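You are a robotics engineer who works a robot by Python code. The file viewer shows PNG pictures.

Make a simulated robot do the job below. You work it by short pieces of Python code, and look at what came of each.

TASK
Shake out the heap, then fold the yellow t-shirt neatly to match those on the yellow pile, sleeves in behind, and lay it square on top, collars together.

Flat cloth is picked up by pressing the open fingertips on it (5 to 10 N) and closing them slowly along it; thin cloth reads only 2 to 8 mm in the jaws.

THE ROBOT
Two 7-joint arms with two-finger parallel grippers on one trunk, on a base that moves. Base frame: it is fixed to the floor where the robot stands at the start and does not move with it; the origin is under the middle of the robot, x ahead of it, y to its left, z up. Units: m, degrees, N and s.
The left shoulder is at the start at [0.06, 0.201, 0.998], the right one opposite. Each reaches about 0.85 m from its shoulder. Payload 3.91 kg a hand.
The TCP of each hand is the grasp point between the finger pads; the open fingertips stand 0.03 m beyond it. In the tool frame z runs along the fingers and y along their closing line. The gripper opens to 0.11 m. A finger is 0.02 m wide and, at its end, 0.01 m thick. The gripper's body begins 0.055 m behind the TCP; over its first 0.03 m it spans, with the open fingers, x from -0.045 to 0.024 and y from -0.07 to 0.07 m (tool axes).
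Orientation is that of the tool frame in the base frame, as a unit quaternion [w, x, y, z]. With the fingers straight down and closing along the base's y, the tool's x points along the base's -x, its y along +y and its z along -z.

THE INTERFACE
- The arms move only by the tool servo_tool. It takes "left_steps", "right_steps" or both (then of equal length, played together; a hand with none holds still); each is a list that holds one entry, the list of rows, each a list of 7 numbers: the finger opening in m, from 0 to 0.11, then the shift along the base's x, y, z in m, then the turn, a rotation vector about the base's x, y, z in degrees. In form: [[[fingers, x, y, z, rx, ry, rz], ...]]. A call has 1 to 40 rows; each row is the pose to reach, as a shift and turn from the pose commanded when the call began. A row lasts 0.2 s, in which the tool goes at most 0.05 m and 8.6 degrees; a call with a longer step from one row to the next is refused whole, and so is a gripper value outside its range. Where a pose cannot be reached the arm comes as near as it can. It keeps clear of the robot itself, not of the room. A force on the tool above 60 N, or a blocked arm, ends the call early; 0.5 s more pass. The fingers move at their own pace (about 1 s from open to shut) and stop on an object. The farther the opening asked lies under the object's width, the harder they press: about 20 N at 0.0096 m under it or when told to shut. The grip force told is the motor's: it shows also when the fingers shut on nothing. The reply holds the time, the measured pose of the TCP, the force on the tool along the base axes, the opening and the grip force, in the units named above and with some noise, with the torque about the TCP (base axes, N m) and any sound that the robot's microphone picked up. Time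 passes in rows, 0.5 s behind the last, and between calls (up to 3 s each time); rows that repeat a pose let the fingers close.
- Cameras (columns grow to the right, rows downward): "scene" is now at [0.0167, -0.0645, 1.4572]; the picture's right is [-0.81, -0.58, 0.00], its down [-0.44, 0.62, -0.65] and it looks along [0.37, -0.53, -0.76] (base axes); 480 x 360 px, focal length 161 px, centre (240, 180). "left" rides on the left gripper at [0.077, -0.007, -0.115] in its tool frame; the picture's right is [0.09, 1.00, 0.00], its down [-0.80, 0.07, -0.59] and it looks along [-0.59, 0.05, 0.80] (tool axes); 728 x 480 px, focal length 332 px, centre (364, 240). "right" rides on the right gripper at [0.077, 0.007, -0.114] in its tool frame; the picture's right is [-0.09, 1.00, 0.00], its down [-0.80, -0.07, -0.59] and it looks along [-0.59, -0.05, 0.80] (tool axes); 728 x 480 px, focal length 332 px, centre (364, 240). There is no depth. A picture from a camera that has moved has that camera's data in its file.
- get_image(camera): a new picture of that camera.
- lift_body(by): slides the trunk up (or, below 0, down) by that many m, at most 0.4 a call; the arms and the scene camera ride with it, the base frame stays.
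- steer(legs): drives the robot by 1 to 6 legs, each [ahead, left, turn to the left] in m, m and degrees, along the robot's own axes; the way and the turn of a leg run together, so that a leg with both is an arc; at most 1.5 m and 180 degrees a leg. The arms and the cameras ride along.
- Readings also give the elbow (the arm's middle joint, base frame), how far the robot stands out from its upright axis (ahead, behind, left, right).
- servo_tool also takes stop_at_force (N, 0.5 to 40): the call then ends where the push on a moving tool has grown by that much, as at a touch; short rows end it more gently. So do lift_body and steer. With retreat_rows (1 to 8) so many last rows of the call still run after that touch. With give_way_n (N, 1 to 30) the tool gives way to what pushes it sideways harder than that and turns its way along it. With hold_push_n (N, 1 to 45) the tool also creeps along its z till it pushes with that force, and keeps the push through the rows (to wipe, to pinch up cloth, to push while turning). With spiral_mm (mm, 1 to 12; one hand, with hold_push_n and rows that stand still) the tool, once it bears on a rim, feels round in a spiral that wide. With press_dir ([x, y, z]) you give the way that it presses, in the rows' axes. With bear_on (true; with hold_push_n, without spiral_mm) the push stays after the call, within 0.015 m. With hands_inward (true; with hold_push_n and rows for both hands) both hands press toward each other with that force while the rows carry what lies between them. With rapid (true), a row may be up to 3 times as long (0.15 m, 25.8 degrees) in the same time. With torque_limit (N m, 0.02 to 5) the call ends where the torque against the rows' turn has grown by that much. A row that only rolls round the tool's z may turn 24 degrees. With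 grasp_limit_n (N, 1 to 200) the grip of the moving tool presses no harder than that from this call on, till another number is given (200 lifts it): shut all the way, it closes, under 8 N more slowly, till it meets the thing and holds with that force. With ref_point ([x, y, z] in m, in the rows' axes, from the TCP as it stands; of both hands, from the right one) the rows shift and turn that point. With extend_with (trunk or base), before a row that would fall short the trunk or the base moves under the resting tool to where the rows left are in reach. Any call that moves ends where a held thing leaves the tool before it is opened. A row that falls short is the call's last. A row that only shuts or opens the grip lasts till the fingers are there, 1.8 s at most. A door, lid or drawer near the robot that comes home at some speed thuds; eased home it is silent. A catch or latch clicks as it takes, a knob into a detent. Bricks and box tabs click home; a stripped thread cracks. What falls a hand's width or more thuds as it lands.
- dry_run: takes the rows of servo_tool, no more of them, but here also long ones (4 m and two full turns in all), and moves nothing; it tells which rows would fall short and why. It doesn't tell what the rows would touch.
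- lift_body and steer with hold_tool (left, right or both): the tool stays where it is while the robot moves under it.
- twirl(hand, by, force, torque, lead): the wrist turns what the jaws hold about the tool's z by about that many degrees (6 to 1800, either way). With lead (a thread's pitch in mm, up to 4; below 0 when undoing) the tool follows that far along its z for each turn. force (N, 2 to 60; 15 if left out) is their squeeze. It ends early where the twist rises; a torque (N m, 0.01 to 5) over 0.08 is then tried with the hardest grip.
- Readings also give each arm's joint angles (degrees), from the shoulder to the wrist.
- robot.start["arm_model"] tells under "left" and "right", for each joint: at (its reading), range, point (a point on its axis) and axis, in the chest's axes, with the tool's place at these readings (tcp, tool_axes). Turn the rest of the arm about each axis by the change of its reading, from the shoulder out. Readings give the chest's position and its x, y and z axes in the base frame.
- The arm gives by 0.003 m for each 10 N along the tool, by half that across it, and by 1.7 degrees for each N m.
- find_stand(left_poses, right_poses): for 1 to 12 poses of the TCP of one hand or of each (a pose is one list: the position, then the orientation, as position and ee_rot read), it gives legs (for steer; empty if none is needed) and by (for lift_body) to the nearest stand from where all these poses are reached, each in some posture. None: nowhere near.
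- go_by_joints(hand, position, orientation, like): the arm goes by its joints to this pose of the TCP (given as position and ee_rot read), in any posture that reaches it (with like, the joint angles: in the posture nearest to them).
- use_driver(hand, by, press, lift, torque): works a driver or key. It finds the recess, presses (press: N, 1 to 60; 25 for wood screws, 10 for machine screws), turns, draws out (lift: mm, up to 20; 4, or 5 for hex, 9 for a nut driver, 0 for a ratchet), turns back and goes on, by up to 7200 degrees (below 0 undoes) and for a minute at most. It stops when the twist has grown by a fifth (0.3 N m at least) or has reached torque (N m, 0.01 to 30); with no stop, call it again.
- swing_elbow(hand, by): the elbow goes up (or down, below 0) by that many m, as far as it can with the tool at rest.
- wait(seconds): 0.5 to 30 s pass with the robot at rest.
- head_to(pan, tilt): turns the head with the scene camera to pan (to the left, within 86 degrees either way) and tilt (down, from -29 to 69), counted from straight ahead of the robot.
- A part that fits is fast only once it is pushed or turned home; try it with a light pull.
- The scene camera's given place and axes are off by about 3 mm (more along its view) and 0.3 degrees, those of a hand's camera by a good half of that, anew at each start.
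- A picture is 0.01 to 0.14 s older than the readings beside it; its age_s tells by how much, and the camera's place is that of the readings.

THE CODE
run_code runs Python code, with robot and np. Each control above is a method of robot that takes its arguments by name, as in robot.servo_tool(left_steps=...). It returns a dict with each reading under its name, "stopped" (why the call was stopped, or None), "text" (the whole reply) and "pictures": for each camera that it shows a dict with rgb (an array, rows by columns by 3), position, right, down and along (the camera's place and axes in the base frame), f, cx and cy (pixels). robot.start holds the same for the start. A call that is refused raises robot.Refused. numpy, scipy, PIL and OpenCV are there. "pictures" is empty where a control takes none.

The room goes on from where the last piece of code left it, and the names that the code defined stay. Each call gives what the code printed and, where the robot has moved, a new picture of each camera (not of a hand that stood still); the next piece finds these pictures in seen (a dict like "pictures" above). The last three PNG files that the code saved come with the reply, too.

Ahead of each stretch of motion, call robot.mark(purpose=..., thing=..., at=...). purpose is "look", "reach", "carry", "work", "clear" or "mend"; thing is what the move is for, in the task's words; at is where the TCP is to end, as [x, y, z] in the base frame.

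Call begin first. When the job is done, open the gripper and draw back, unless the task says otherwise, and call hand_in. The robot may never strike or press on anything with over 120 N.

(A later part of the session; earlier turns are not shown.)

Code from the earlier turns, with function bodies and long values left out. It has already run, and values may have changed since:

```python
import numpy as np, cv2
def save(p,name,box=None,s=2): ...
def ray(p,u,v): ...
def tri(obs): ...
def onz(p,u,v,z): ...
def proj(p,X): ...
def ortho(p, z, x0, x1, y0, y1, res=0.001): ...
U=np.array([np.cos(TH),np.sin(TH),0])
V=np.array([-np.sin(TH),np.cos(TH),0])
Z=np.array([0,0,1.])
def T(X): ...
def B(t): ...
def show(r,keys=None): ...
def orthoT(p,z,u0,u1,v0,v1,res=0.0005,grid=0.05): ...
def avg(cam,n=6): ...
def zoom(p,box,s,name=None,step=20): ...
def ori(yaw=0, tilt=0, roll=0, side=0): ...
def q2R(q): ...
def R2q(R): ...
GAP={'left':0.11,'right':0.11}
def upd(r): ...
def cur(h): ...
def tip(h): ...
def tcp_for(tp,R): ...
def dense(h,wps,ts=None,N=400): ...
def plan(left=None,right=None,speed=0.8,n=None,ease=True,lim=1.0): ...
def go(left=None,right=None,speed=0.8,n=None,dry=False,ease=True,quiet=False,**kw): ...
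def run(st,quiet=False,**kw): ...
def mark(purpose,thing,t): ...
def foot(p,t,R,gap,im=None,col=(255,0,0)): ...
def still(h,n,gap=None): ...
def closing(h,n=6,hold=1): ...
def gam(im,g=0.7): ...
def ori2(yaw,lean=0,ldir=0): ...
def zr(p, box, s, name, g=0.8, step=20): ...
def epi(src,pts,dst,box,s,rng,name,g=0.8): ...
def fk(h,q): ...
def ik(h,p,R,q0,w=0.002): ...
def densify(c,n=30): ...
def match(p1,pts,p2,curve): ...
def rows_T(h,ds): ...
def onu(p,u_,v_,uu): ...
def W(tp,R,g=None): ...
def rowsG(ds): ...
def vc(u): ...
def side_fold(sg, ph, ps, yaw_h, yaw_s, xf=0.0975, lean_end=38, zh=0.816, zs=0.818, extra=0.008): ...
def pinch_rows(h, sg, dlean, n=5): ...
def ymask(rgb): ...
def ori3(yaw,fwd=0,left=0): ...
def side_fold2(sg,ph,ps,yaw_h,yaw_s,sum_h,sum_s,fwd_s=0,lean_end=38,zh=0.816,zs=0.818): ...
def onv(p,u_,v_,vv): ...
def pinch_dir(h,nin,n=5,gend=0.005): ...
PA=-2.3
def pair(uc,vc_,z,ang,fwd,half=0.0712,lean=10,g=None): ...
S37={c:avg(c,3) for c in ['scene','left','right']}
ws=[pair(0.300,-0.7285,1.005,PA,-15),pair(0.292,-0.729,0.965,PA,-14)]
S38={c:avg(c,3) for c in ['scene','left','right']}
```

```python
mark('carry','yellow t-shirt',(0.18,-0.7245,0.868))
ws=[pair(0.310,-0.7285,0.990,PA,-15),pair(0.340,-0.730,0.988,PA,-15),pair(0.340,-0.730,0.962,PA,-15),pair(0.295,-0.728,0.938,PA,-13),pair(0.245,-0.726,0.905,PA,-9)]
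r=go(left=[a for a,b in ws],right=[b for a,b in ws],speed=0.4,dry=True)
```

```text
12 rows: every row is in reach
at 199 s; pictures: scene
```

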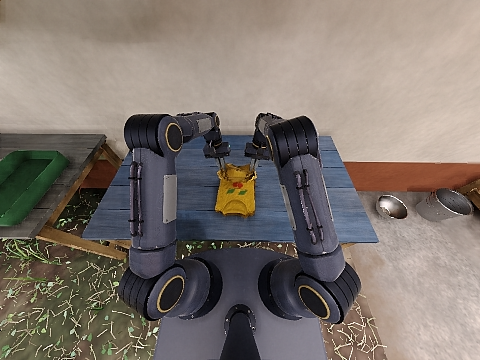

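```python
r=go(left=[a for a,b in ws],right=[b for a,b in ws],n=16)
print(tip('left'),tip('right'))
S39={c:avg(c,3) for c in ['scene','left','right']}
zoom(S39['scene'],(190,130,290,230),8,'s.png',10)
for c in ['left','right','scene']:
    for nm,P in [('farL',(0.367,-0.635,0.83)),('farR',(0.357,-0.825,0.83))]:
        print(c,nm,proj(S39[c],B(np.array(P))))
```

```text
t 202.4 stopped None
left T [ 0.2531 -0.6497  0.9349] q [-0.089, 0.17, 0.979, -0.075] F [0.1, -0.7, -0.6] gap 0.0073 gf 11.6 j [-18.9, 51.5, -15.7, 88.1, 4.5, 51.9, 3.6] elb [ 0.069 -0.554  1.356]
right T [ 0.247  -0.8026  0.9341] q [-0.069, 0.172, 0.978, 0.096] F [0.3, 0.3, -0.5] gap 0.0063 gf 13.8 j [-37.6, 59.5, -38.8, 87.9, 30.7, 55.8, -4.6] elb [ 0.053 -0.841  1.351]
["left joints allow a turn about the tool's z of: [220.0, -200.0]", "right joints allow a turn about the tool's z of: [200.0, -230.0]"]
[ 0.24840893 -0.65487951  0.90571204] [ 0.2422095  -0.79743499  0.90493858]
left farL [391.35749021 298.80790697]
left farR [181.90089215 257.79124112]
right farL [549.62268038 264.62275363]
right farR [338.25440351 299.56004808]
scene farL [221.03997363 174.76399144]
scene farR [253.80815143 176.37314976]
at 202 s; pictures: scene, right, left, s.png
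```

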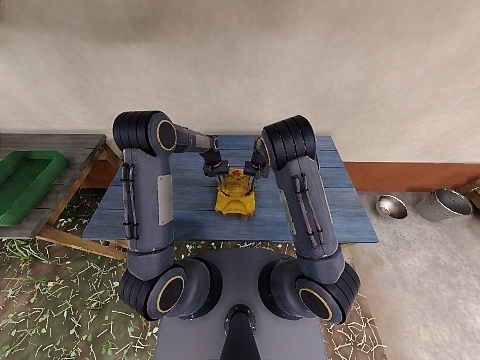

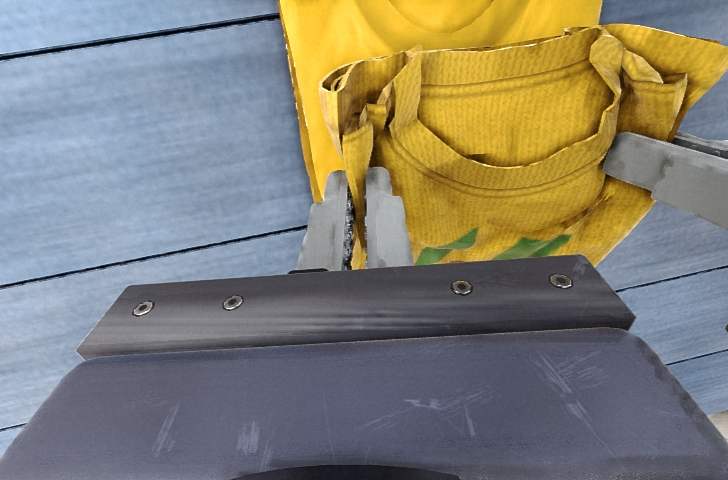

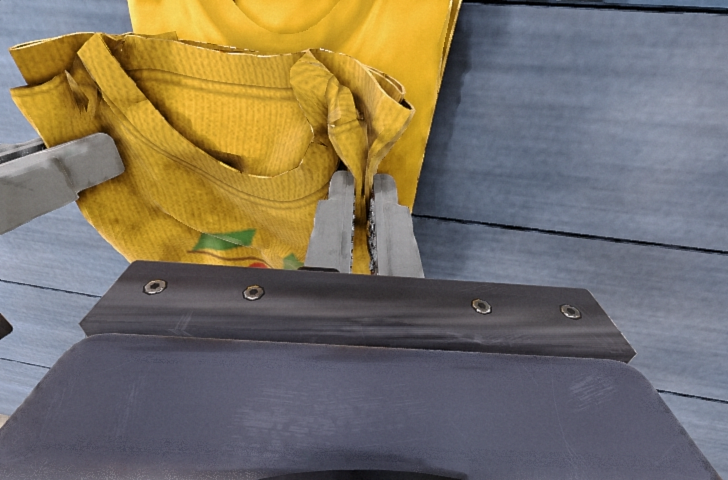

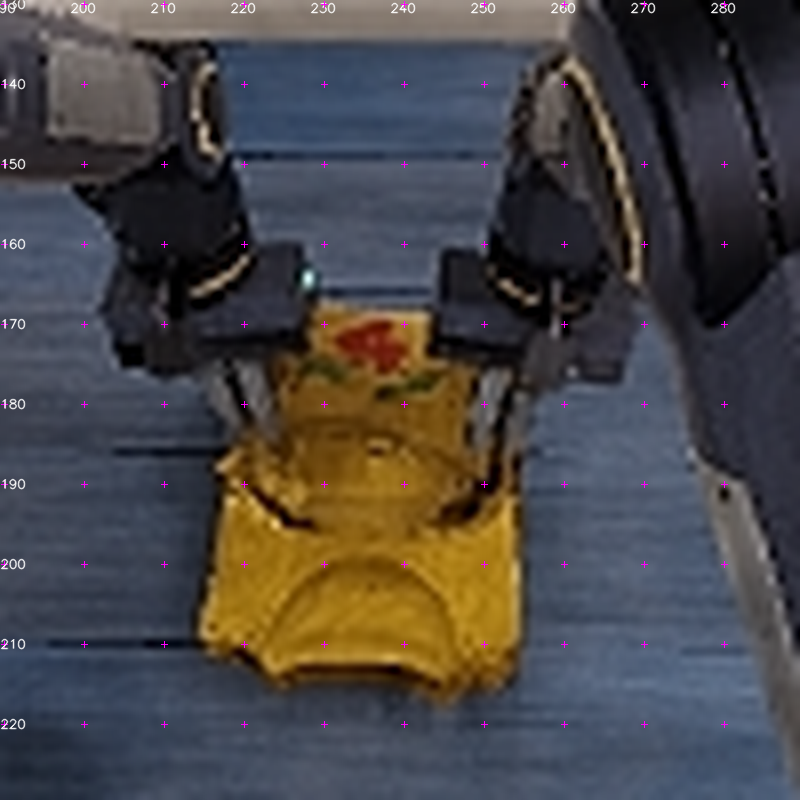

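```python
for nm,a,b in [('Lcol',(313,50),(602,28)),('Rcol',(92,34),(420,47)),('front neck',(252,177),(520,168))]:
    X=tri([(S39['left'],*a),(S39['right'],*b)])
    print(nm,X if not isinstance(X,tuple) else (np.round(T(X[0]),4),X[1:]))
print(np.round(T(onz(S39['scene'],236,168,0.84)),3))
zoom(S39['left'],(0,0,460,200),3,'l.png',20)
zoom(S39['right'],(268,0,728,200),3,'r.png',20)
```

```text
Lcol (array([ 0.1893, -0.6802,  0.9012]), ([np.float64(0.000553883019384548), np.float64(0.0005538830193845757)],))
Rcol (array([ 0.1878, -0.7698,  0.9174]), ([np.float64(0.0021926629716137), np.float64(0.002192662971613626)],))
front neck (array([ 0.2485, -0.7139,  0.9   ]), ([np.float64(0.0010859082738562584), np.float64(0.0010859082738561572)],))
[ 0.41  -0.721  0.84 ]
at 202 s; pictures: l.png, r.png
```

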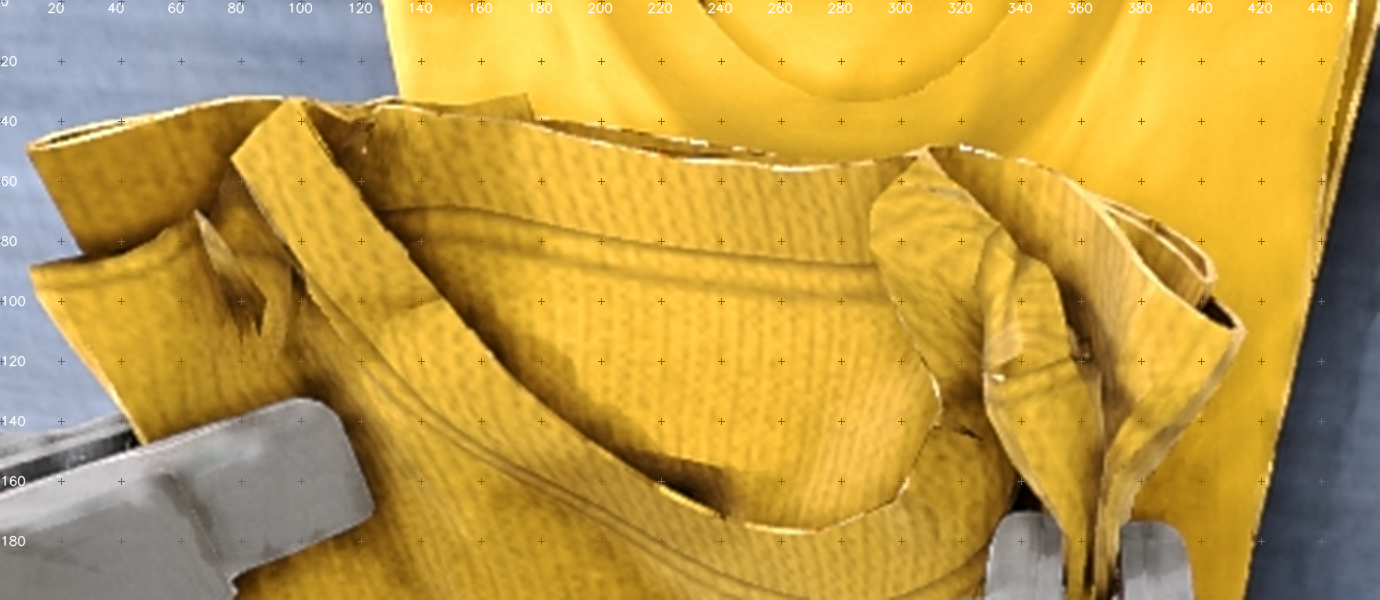

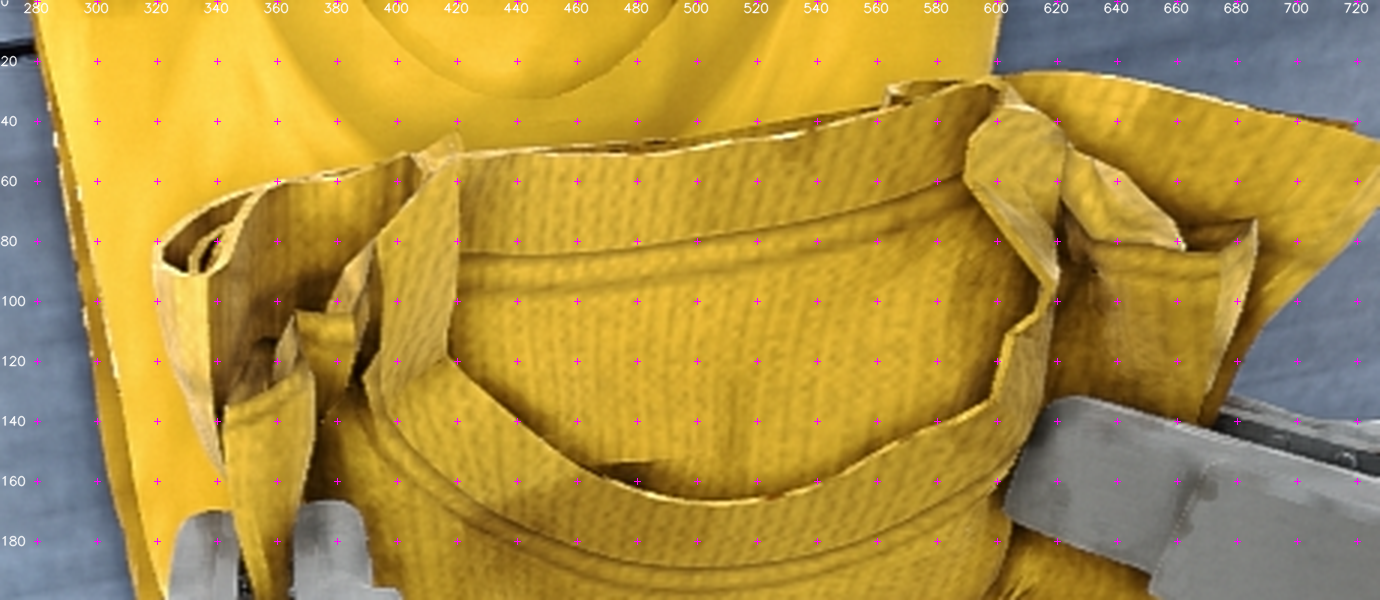

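```python
ws=[pair(0.205,-0.725,0.868,PA,-4),pair(0.179,-0.724,0.840,PA,0)]
r=go(left=[a for a,b in ws],right=[b for a,b in ws],n=8)
print(tip('left'),tip('right'))
S40={c:avg(c,3) for c in ['scene','left','right']}
zoom(S40['scene'],(190,140,290,240),8,'s.png',10)
for c in ['left','right','scene']:
    for nm,P in [('colL',(0.121,-0.668,0.83)),('colR',(0.117,-0.774,0.83))]:
        print(c,nm,proj(S40[c],B(np.array(P))))
```

```text
t 204.5 stopped None
left T [ 0.1863 -0.6482  0.8767] q [-0.002, 0.17, 0.981, -0.091] F [8.4, -0.6, 17.4] gap 0.0073 gf 12.3 j [-19.0, 50.0, -14.8, 110.7, 4.5, 20.7, 2.2] elb [ 0.064 -0.551  1.362]
right T [ 0.1818 -0.8008  0.8769] q [0.023, 0.173, 0.981, 0.089] F [8.0, -3.8, 18.8] gap 0.0066 gf 13.9 j [-37.2, 56.5, -29.7, 110.1, 39.0, 24.0, -14.6] elb [ 0.046 -0.853  1.363]
["left joints allow a turn about the tool's z of: [230.0, -220.0]", "right joints allow a turn about the tool's z of: [210.0, -250.0]"]
[ 0.18690476 -0.65359798  0.84719733] [ 0.18242135 -0.79530204  0.84740663]
left colL [341.93349468  25.53827728]
left colR [106.91572951  -3.67551366]
right colL [619.25262163  -7.17880205]
right colR [386.827854    22.57986258]
scene colL [223.95364968 214.75946402]
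scene colR [245.41128015 215.69417078]
at 204 s; pictures: scene, right, left, s.png
```

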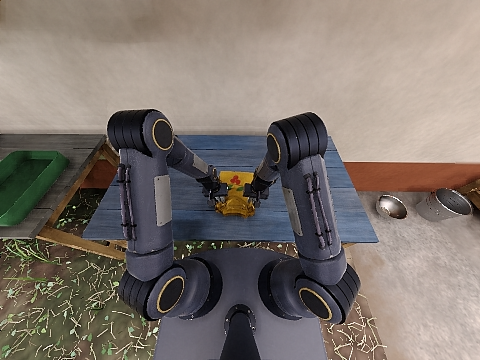

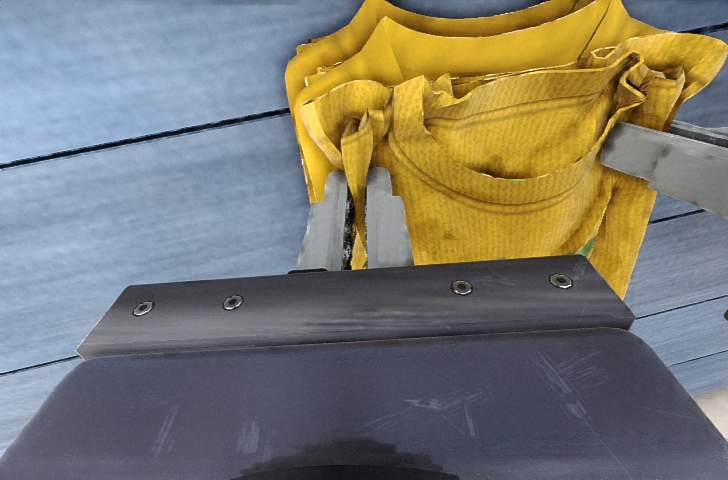

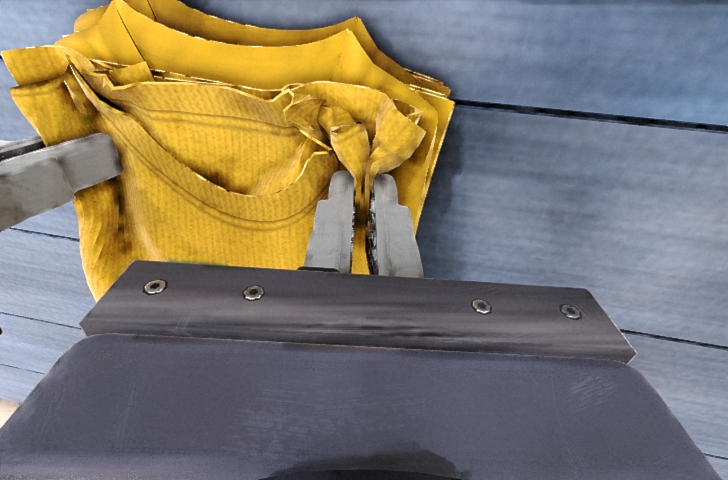

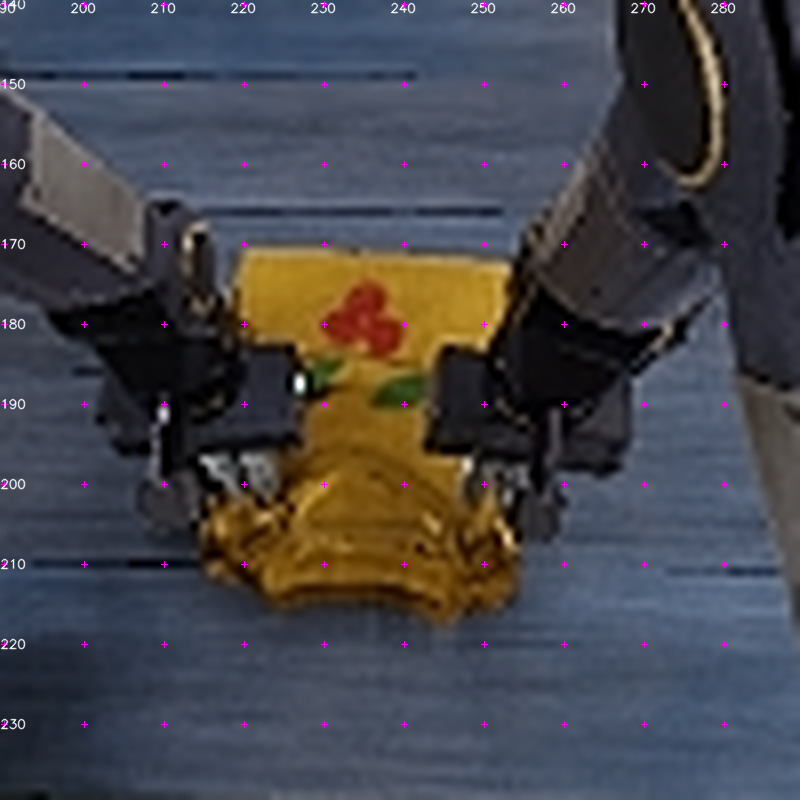

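```python
zoom(S40['left'],(0,0,480,200),3,'l.png',20)
zoom(S40['right'],(268,0,728,200),3,'r.png',20)
for z in [0.83,0.84,0.845,0.85,0.86]:
    print(z,np.round(T(onz(S40['left'],350,29,z)),3),np.round(T(onz(S40['right'],386,17,z)),3),np.round(T(onz(S40['scene'],236,171.3,z+0.015)),3))
print(tri([(S40['left'],115,-2),(S40['right'],386,17)]), T(tri([(S40['left'],115,-2),(S40['right'],386,17)])[0]))
```

```text
0.83 [ 0.122 -0.665  0.83 ] [ 0.115 -0.774  0.83 ] [ 0.382 -0.722  0.845]
0.84 [ 0.121 -0.662  0.84 ] [ 0.114 -0.777  0.84 ] [ 0.374 -0.722  0.855]
0.845 [ 0.121 -0.661  0.845] [ 0.114 -0.778  0.845] [ 0.37  -0.723  0.86 ]
0.85 [ 0.12 -0.66  0.85] [ 0.113 -0.779  0.85 ] [ 0.366 -0.723  0.865]
0.86 [ 0.119 -0.658  0.86 ] [ 0.113 -0.781  0.86 ] [ 0.358 -0.723  0.875]
(array([ 0.39702577, -0.74946593,  0.82640487]), [np.float64(0.0011617488446523604), np.float64(0.0011617488446523808)]) [ 0.11647953 -0.77331355  0.82640487]
at 204 s; pictures: l.png, r.png
```

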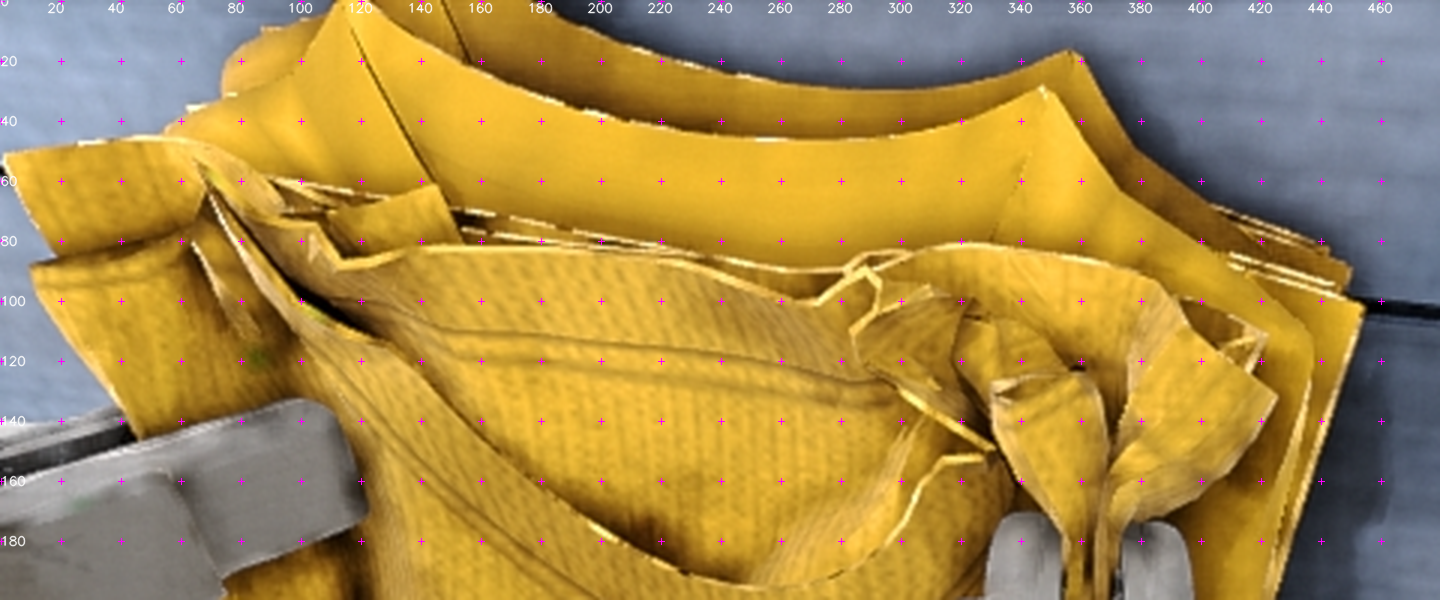

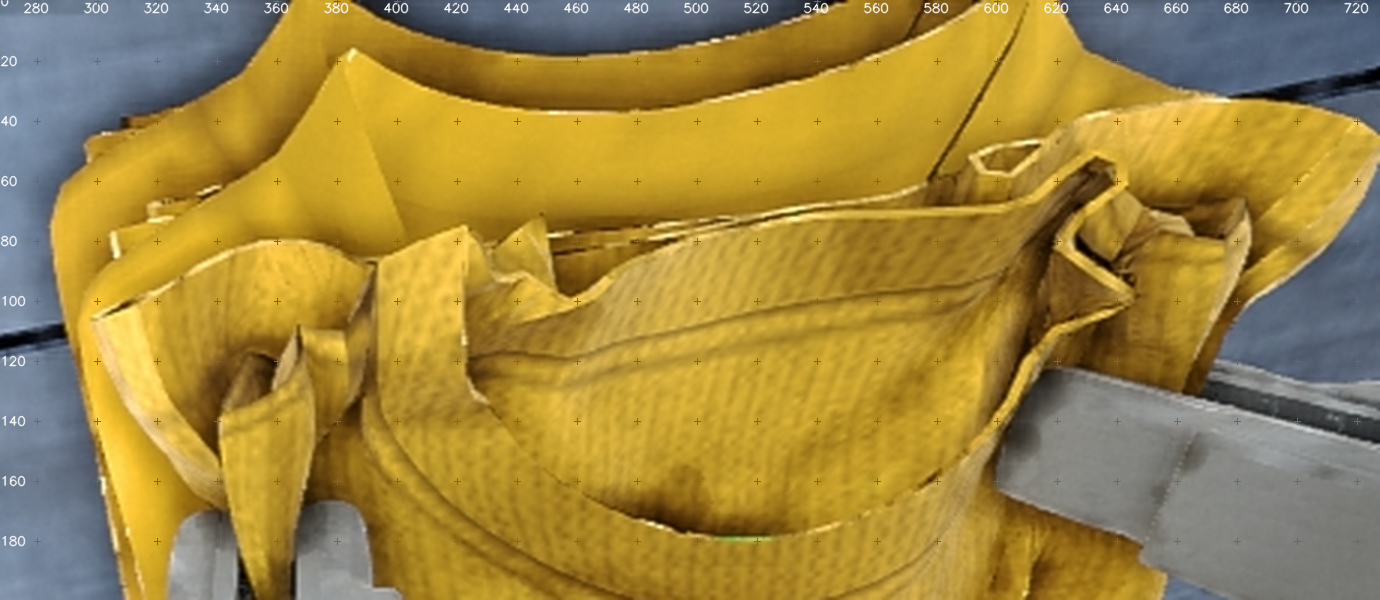

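```python
mark('mend','yellow t-shirt',(0.18,-0.7245,0.91))
ws=[pair(0.186,-0.724,0.870,PA,-5),pair(0.183,-0.724,0.884,PA,-10)]
r=go(left=[a for a,b in ws],right=[b for a,b in ws],n=5)
print(tip('left'),tip('right'))
S41={c:avg(c,3) for c in ['scene','left','right']}
zoom(S41['scene'],(190,140,290,240),8,'s.png',10)
zoom(S41['left'],(0,0,480,280),3,'l.png',20)
zoom(S41['right'],(268,0,728,280),3,'r.png',20)
```

```text
t 206.0 stopped None
left T [ 0.1858 -0.6472  0.9061] q [-0.107, 0.172, 0.977, -0.072] F [0.2, -0.7, 0.1] gap 0.0073 gf 12.4 j [-20.1, 49.5, -16.3, 102.0, 5.9, 42.3, 2.1] elb [ 0.061 -0.553  1.366]
right T [ 0.1794 -0.7996  0.906 ] q [-0.084, 0.17, 0.977, 0.095] F [0.4, 0.3, -0.3] gap 0.0063 gf 13.5 j [-40.1, 57.4, -35.6, 101.7, 32.2, 45.9, -6.5] elb [ 0.04  -0.839  1.363]
["left joints allow a turn about the tool's z of: [230.0, -190.0]", "right joints allow a turn about the tool's z of: [200.0, -240.0]"]
[ 0.18002579 -0.65228576  0.87709724] [ 0.1736923  -0.79467044  0.87696533]
at 206 s; pictures: scene, right, left, s.png, l.png, r.png
```

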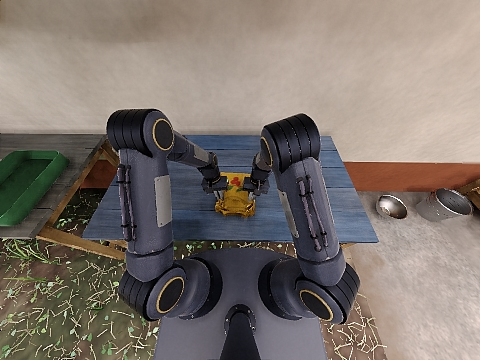

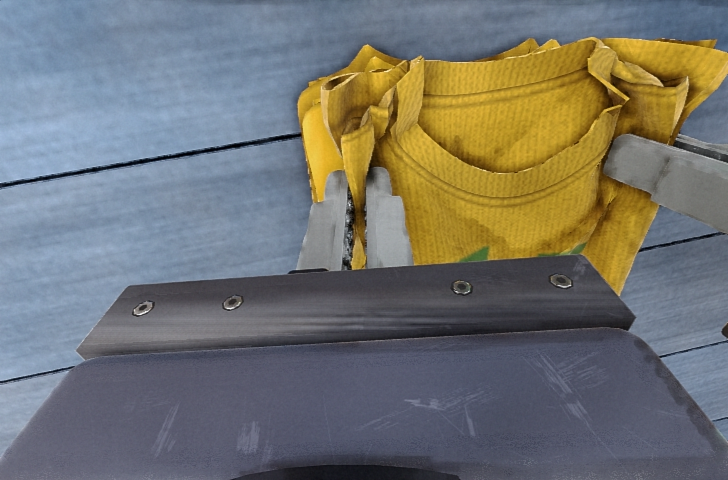

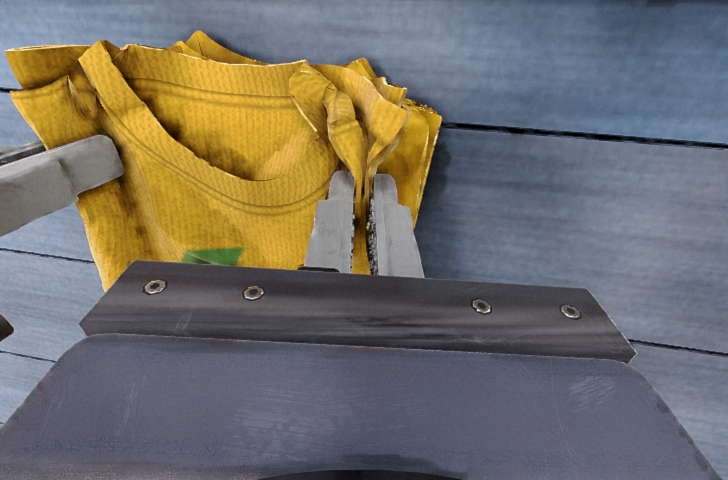

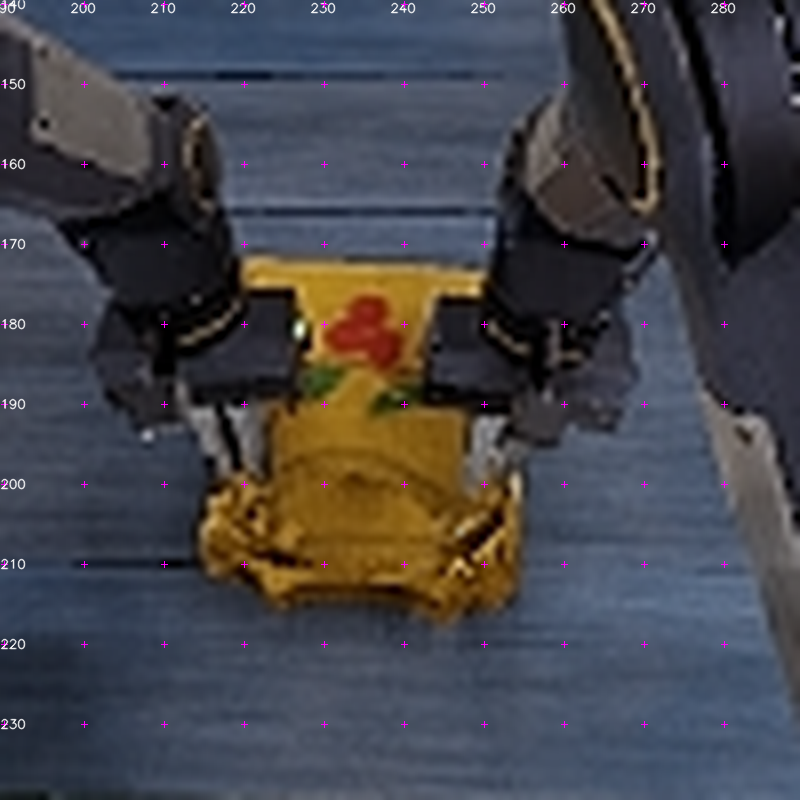

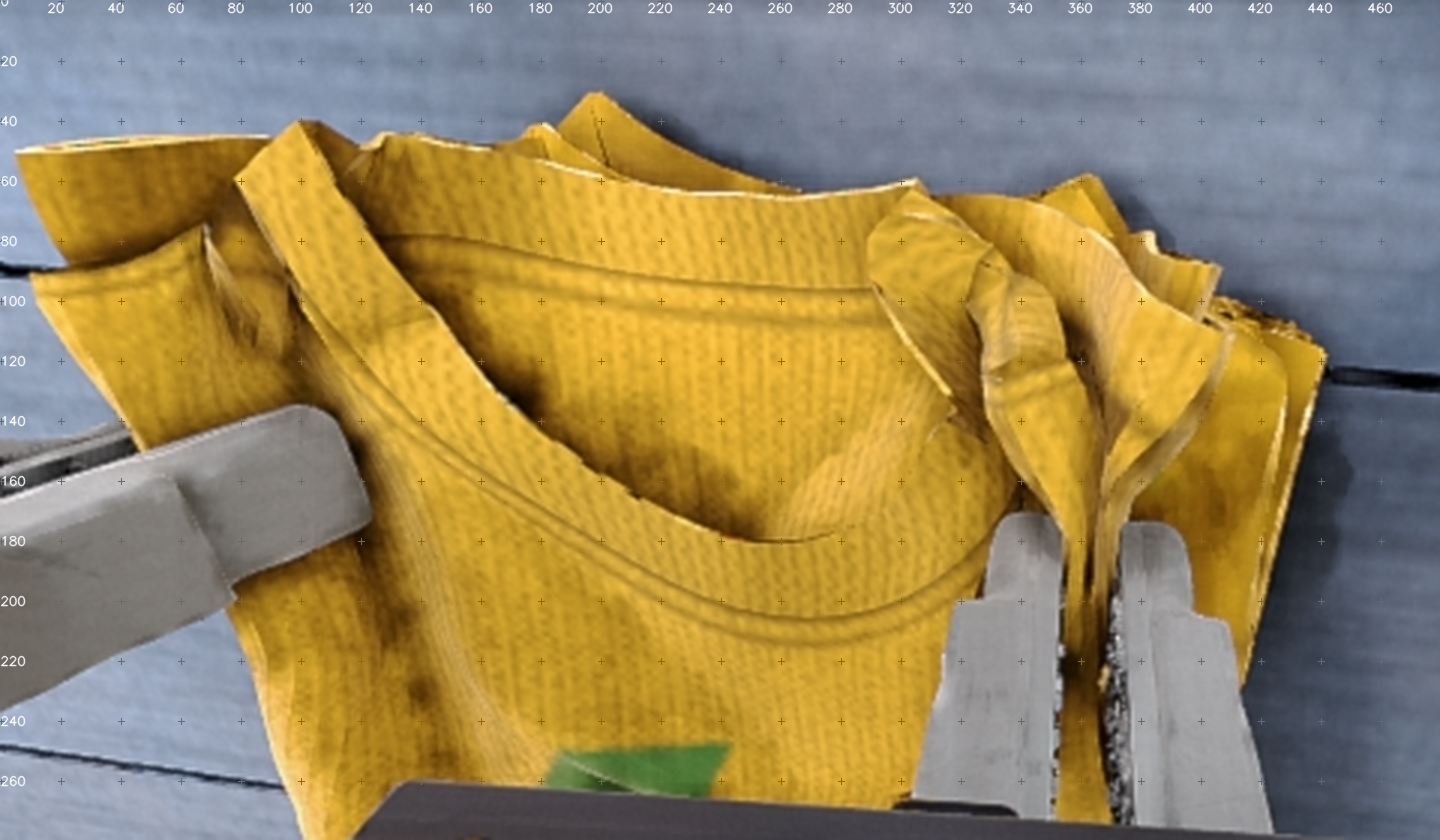

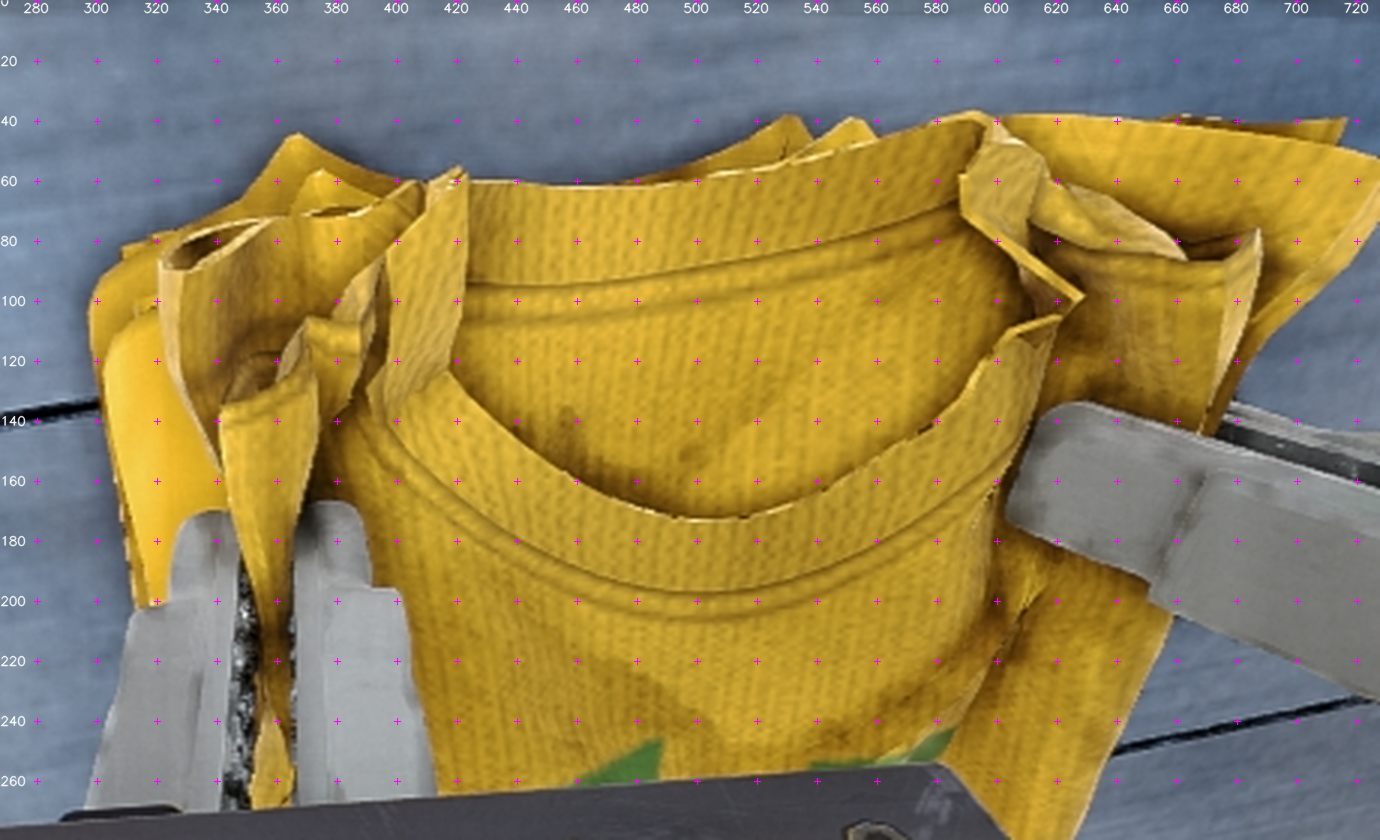

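```python
for nm,a,b in [('Lcol',(305,61),(593,38)),('Rcol',(100,40),(421,56)),('pile top colR',(181,41),(375,57)),('pile low colR',(199,31),(367,44)),('pile low colL',(364,58),(531,38)),('hem R corner',(6,50),(322,88)),('hem L corner',(405,88),(717,39))]:
    X=tri([(S41['left'],*a),(S41['right'],*b)])
    print(nm,np.round(T(X[0]),4),np.round(X[1],4))
for z in [0.855,0.865,0.875]: print(np.round(T(onz(S41['scene'],236,172.4,z)),3))
```

```text
Lcol [ 0.1243 -0.6811  0.8733] [0.0013 0.0013]
Rcol [ 0.1217 -0.7664  0.888 ] [0.0014 0.0014]
pile top colR [ 0.1159 -0.7731  0.8242] [0.0012 0.0012]
pile low colR [ 0.1079 -0.7735  0.8042] [0.0017 0.0017]
pile low colL [ 0.1175 -0.6668  0.8021] [0.0015 0.0015]
hem R corner [ 0.1277 -0.8072  0.8945] [0.0016 0.0016]
hem L corner [ 0.1322 -0.6357  0.8897] [0.0012 0.0012]
[ 0.366 -0.722  0.855]
[ 0.358 -0.723  0.865]
[ 0.35  -0.723  0.875]
at 206 s; pictures: none, as the robot has not moved
```

```python
mark('carry','yellow t-shirt',(0.18,-0.7245,0.883))
ws=[pair(0.1775,-0.7235,0.854,PA,-6)]
r=go(left=[a for a,b in ws],right=[b for a,b in ws],n=4)
print(tip('left'),tip('right'))
S42={c:avg(c,2) for c in ['scene','left','right']}
zoom(S42['left'],(0,0,480,280),3,'l.png',20)
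zoom(S42['right'],(268,0,728,280),3,'r.png',20)
```

```text
t 207.3 stopped None
left T [ 0.1837 -0.6471  0.8834] q [-0.063, 0.172, 0.98, -0.078] F [0.1, 0.7, 1.9] gap 0.0073 gf 11.7 j [-19.6, 50.8, -16.0, 106.0, 5.9, 31.9, 1.3] elb [ 0.065 -0.555  1.36 ]
right T [ 0.1774 -0.8007  0.8838] q [-0.041, 0.171, 0.98, 0.094] F [-0.2, -0.3, 1.5] gap 0.0063 gf 13.2 j [-38.9, 58.2, -33.6, 105.5, 36.4, 36.2, -11.2] elb [ 0.045 -0.84   1.358]
["left joints allow a turn about the tool's z of: [230.0, -200.0]", "right joints allow a turn about the tool's z of: [200.0, -240.0]"]
[ 0.18054023 -0.65225114  0.85400316] [ 0.1742545  -0.79541769  0.85443092]
at 207 s; pictures: scene, right, left, l.png, r.png
```

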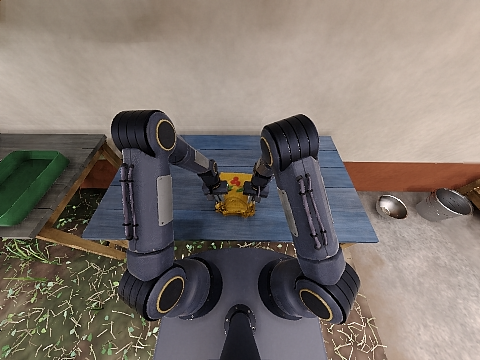

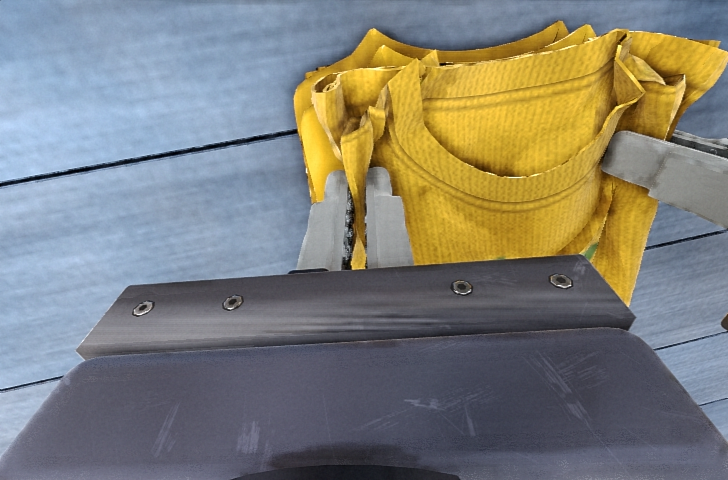

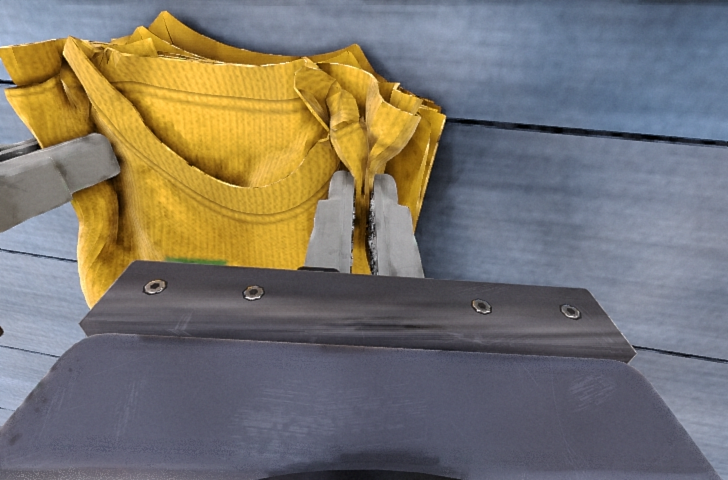

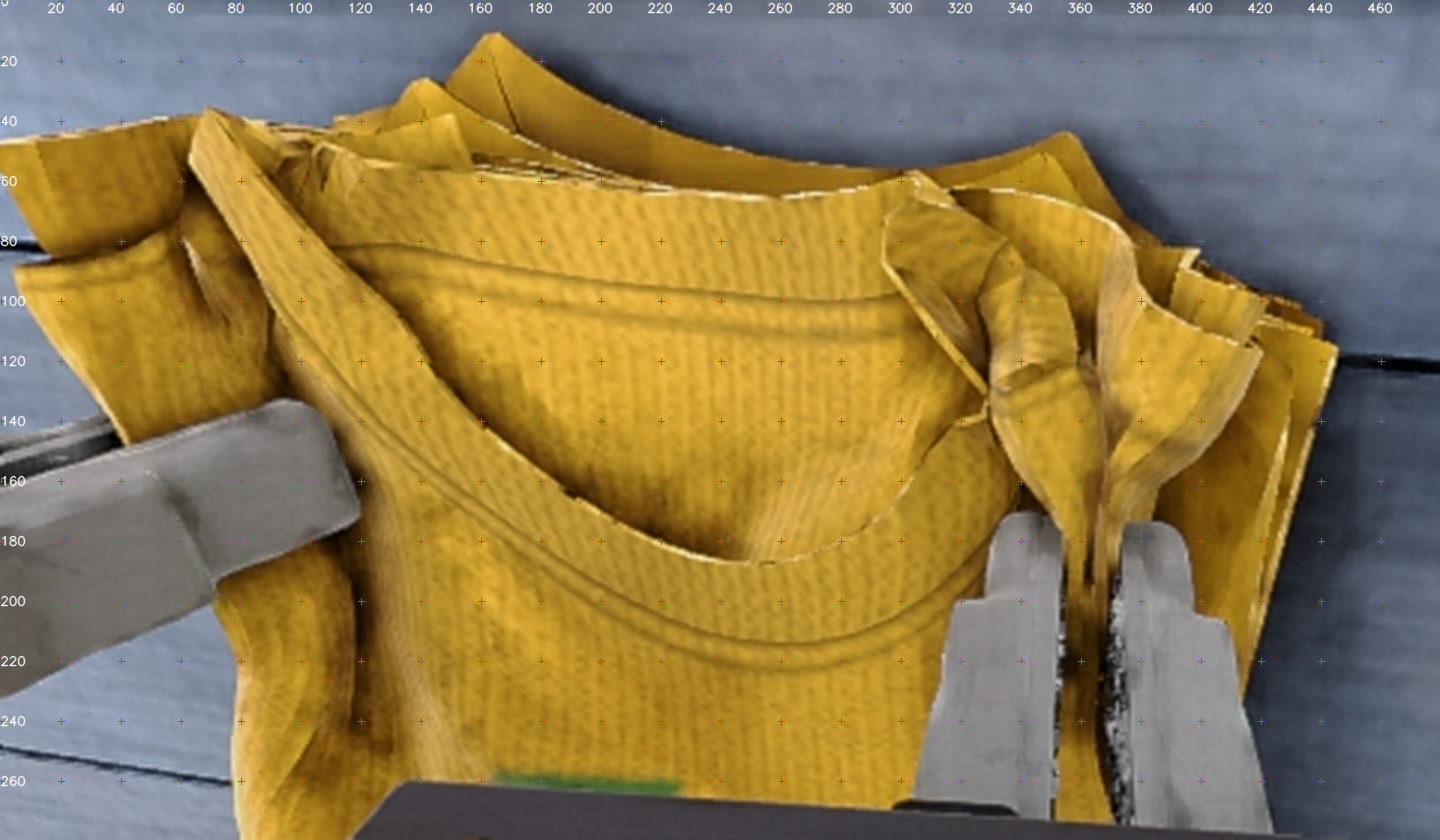

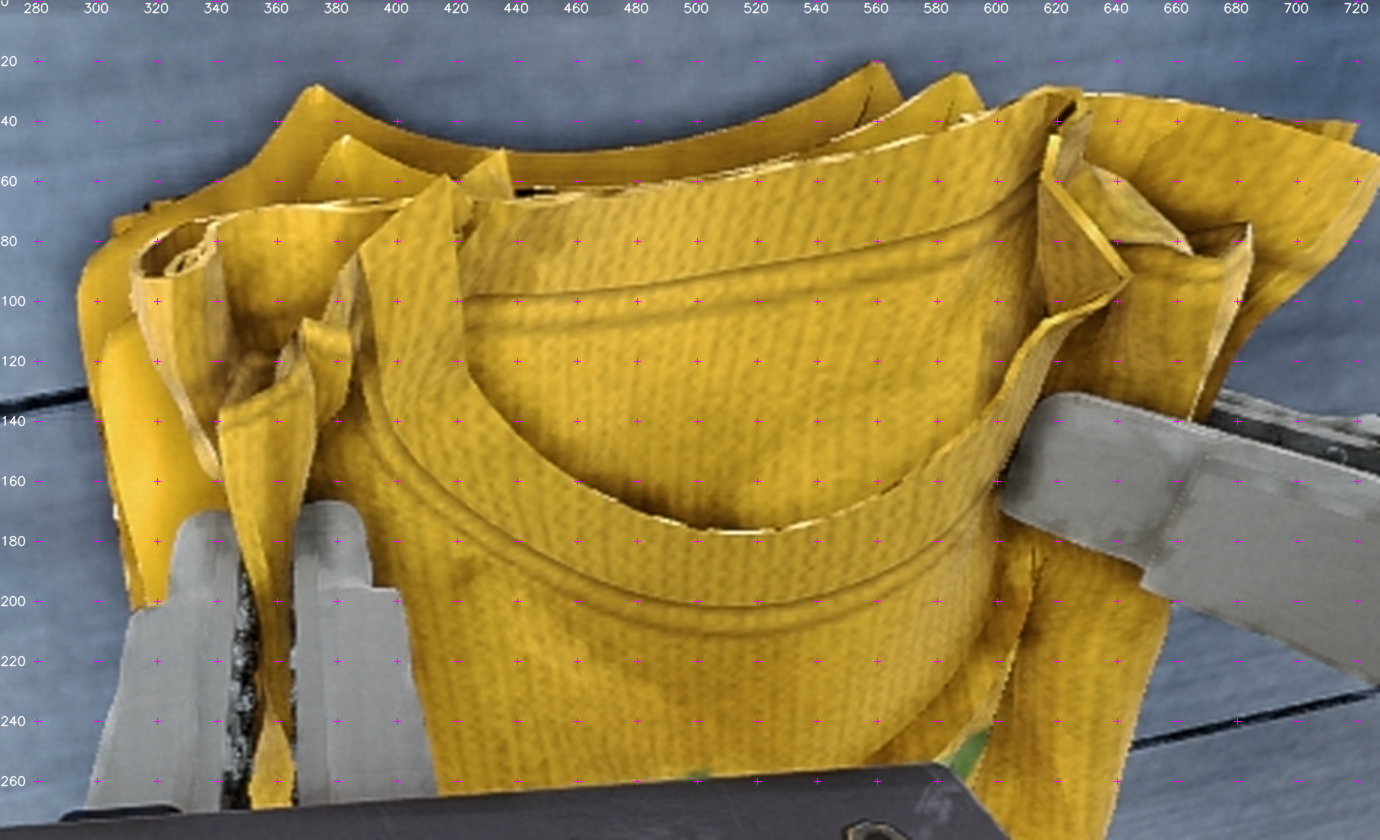

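```python
mark('clear','yellow t-shirt',(0.21,-0.7245,1.0))
print(U,V,Z)
prof=[(0.016,0,0,0),(0.026,0.003,0.001,0),(0.036,0.008,0.002,0),(0.046,0.013,0.003,0),(0.056,0.018,0.005,0),(0.066,0.023,0.008,0),(0.066,0.026,0.016,0),(0.066,0.028,0.036,0.002),(0.066,0.03,0.065,0.010),(0.066,0.03,0.095,0.025),(0.066,0.03,0.115,0.04)]
st={}
for h,sg in [('left',1),('right',-1)]:
    st[h+'_steps']=[[[g,*map(float,sg*o*V+up*Z+fw*U),0,0,0] for g,o,up,fw in prof]]
r=run(st)
GAP['left']=GAP['right']=0.066
print(tip('left'),tip('right'))
S43={c:avg(c,3) for c in ['scene','left','right']}
zoom(S43['scene'],(190,140,290,240),8,'s.png',10)
zoom(S43['left'],(0,0,480,280),3,'l.png',20)
zoom(S43['right'],(248,0,728,280),3,'r.png',20)
```

```text
[ 0.95351321 -0.30135123  0.        ] [0.30135123 0.95351321 0.        ] [0. 0. 1.]
t 215.6 stopped None
left T [ 0.2239 -0.6168  0.9968] q [-0.064, 0.172, 0.98, -0.079] F [0.2, -0.3, 0.0] gap 0.0657 gf 0.0 j [-21.3, 38.4, -18.7, 96.9, 2.6, 53.4, 2.3] elb [ 0.015 -0.527  1.404]
right T [ 0.2175 -0.8303  0.998 ] q [-0.04, 0.171, 0.98, 0.093] F [0.0, 0.2, -0.1] gap 0.0667 gf 0.1 j [-43.9, 47.0, -44.0, 97.7, 26.5, 55.6, -5.0] elb [ 0.    -0.867  1.404]
["left joints allow a turn about the tool's z of: [220.0, -210.0]", "right joints allow a turn about the tool's z of: [200.0, -230.0]"]
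[ 0.22071901 -0.62198352  0.96742002] [ 0.21443328 -0.82515986  0.96861501]
at 216 s; pictures: scene, right, left, s.png, l.png, r.png
```

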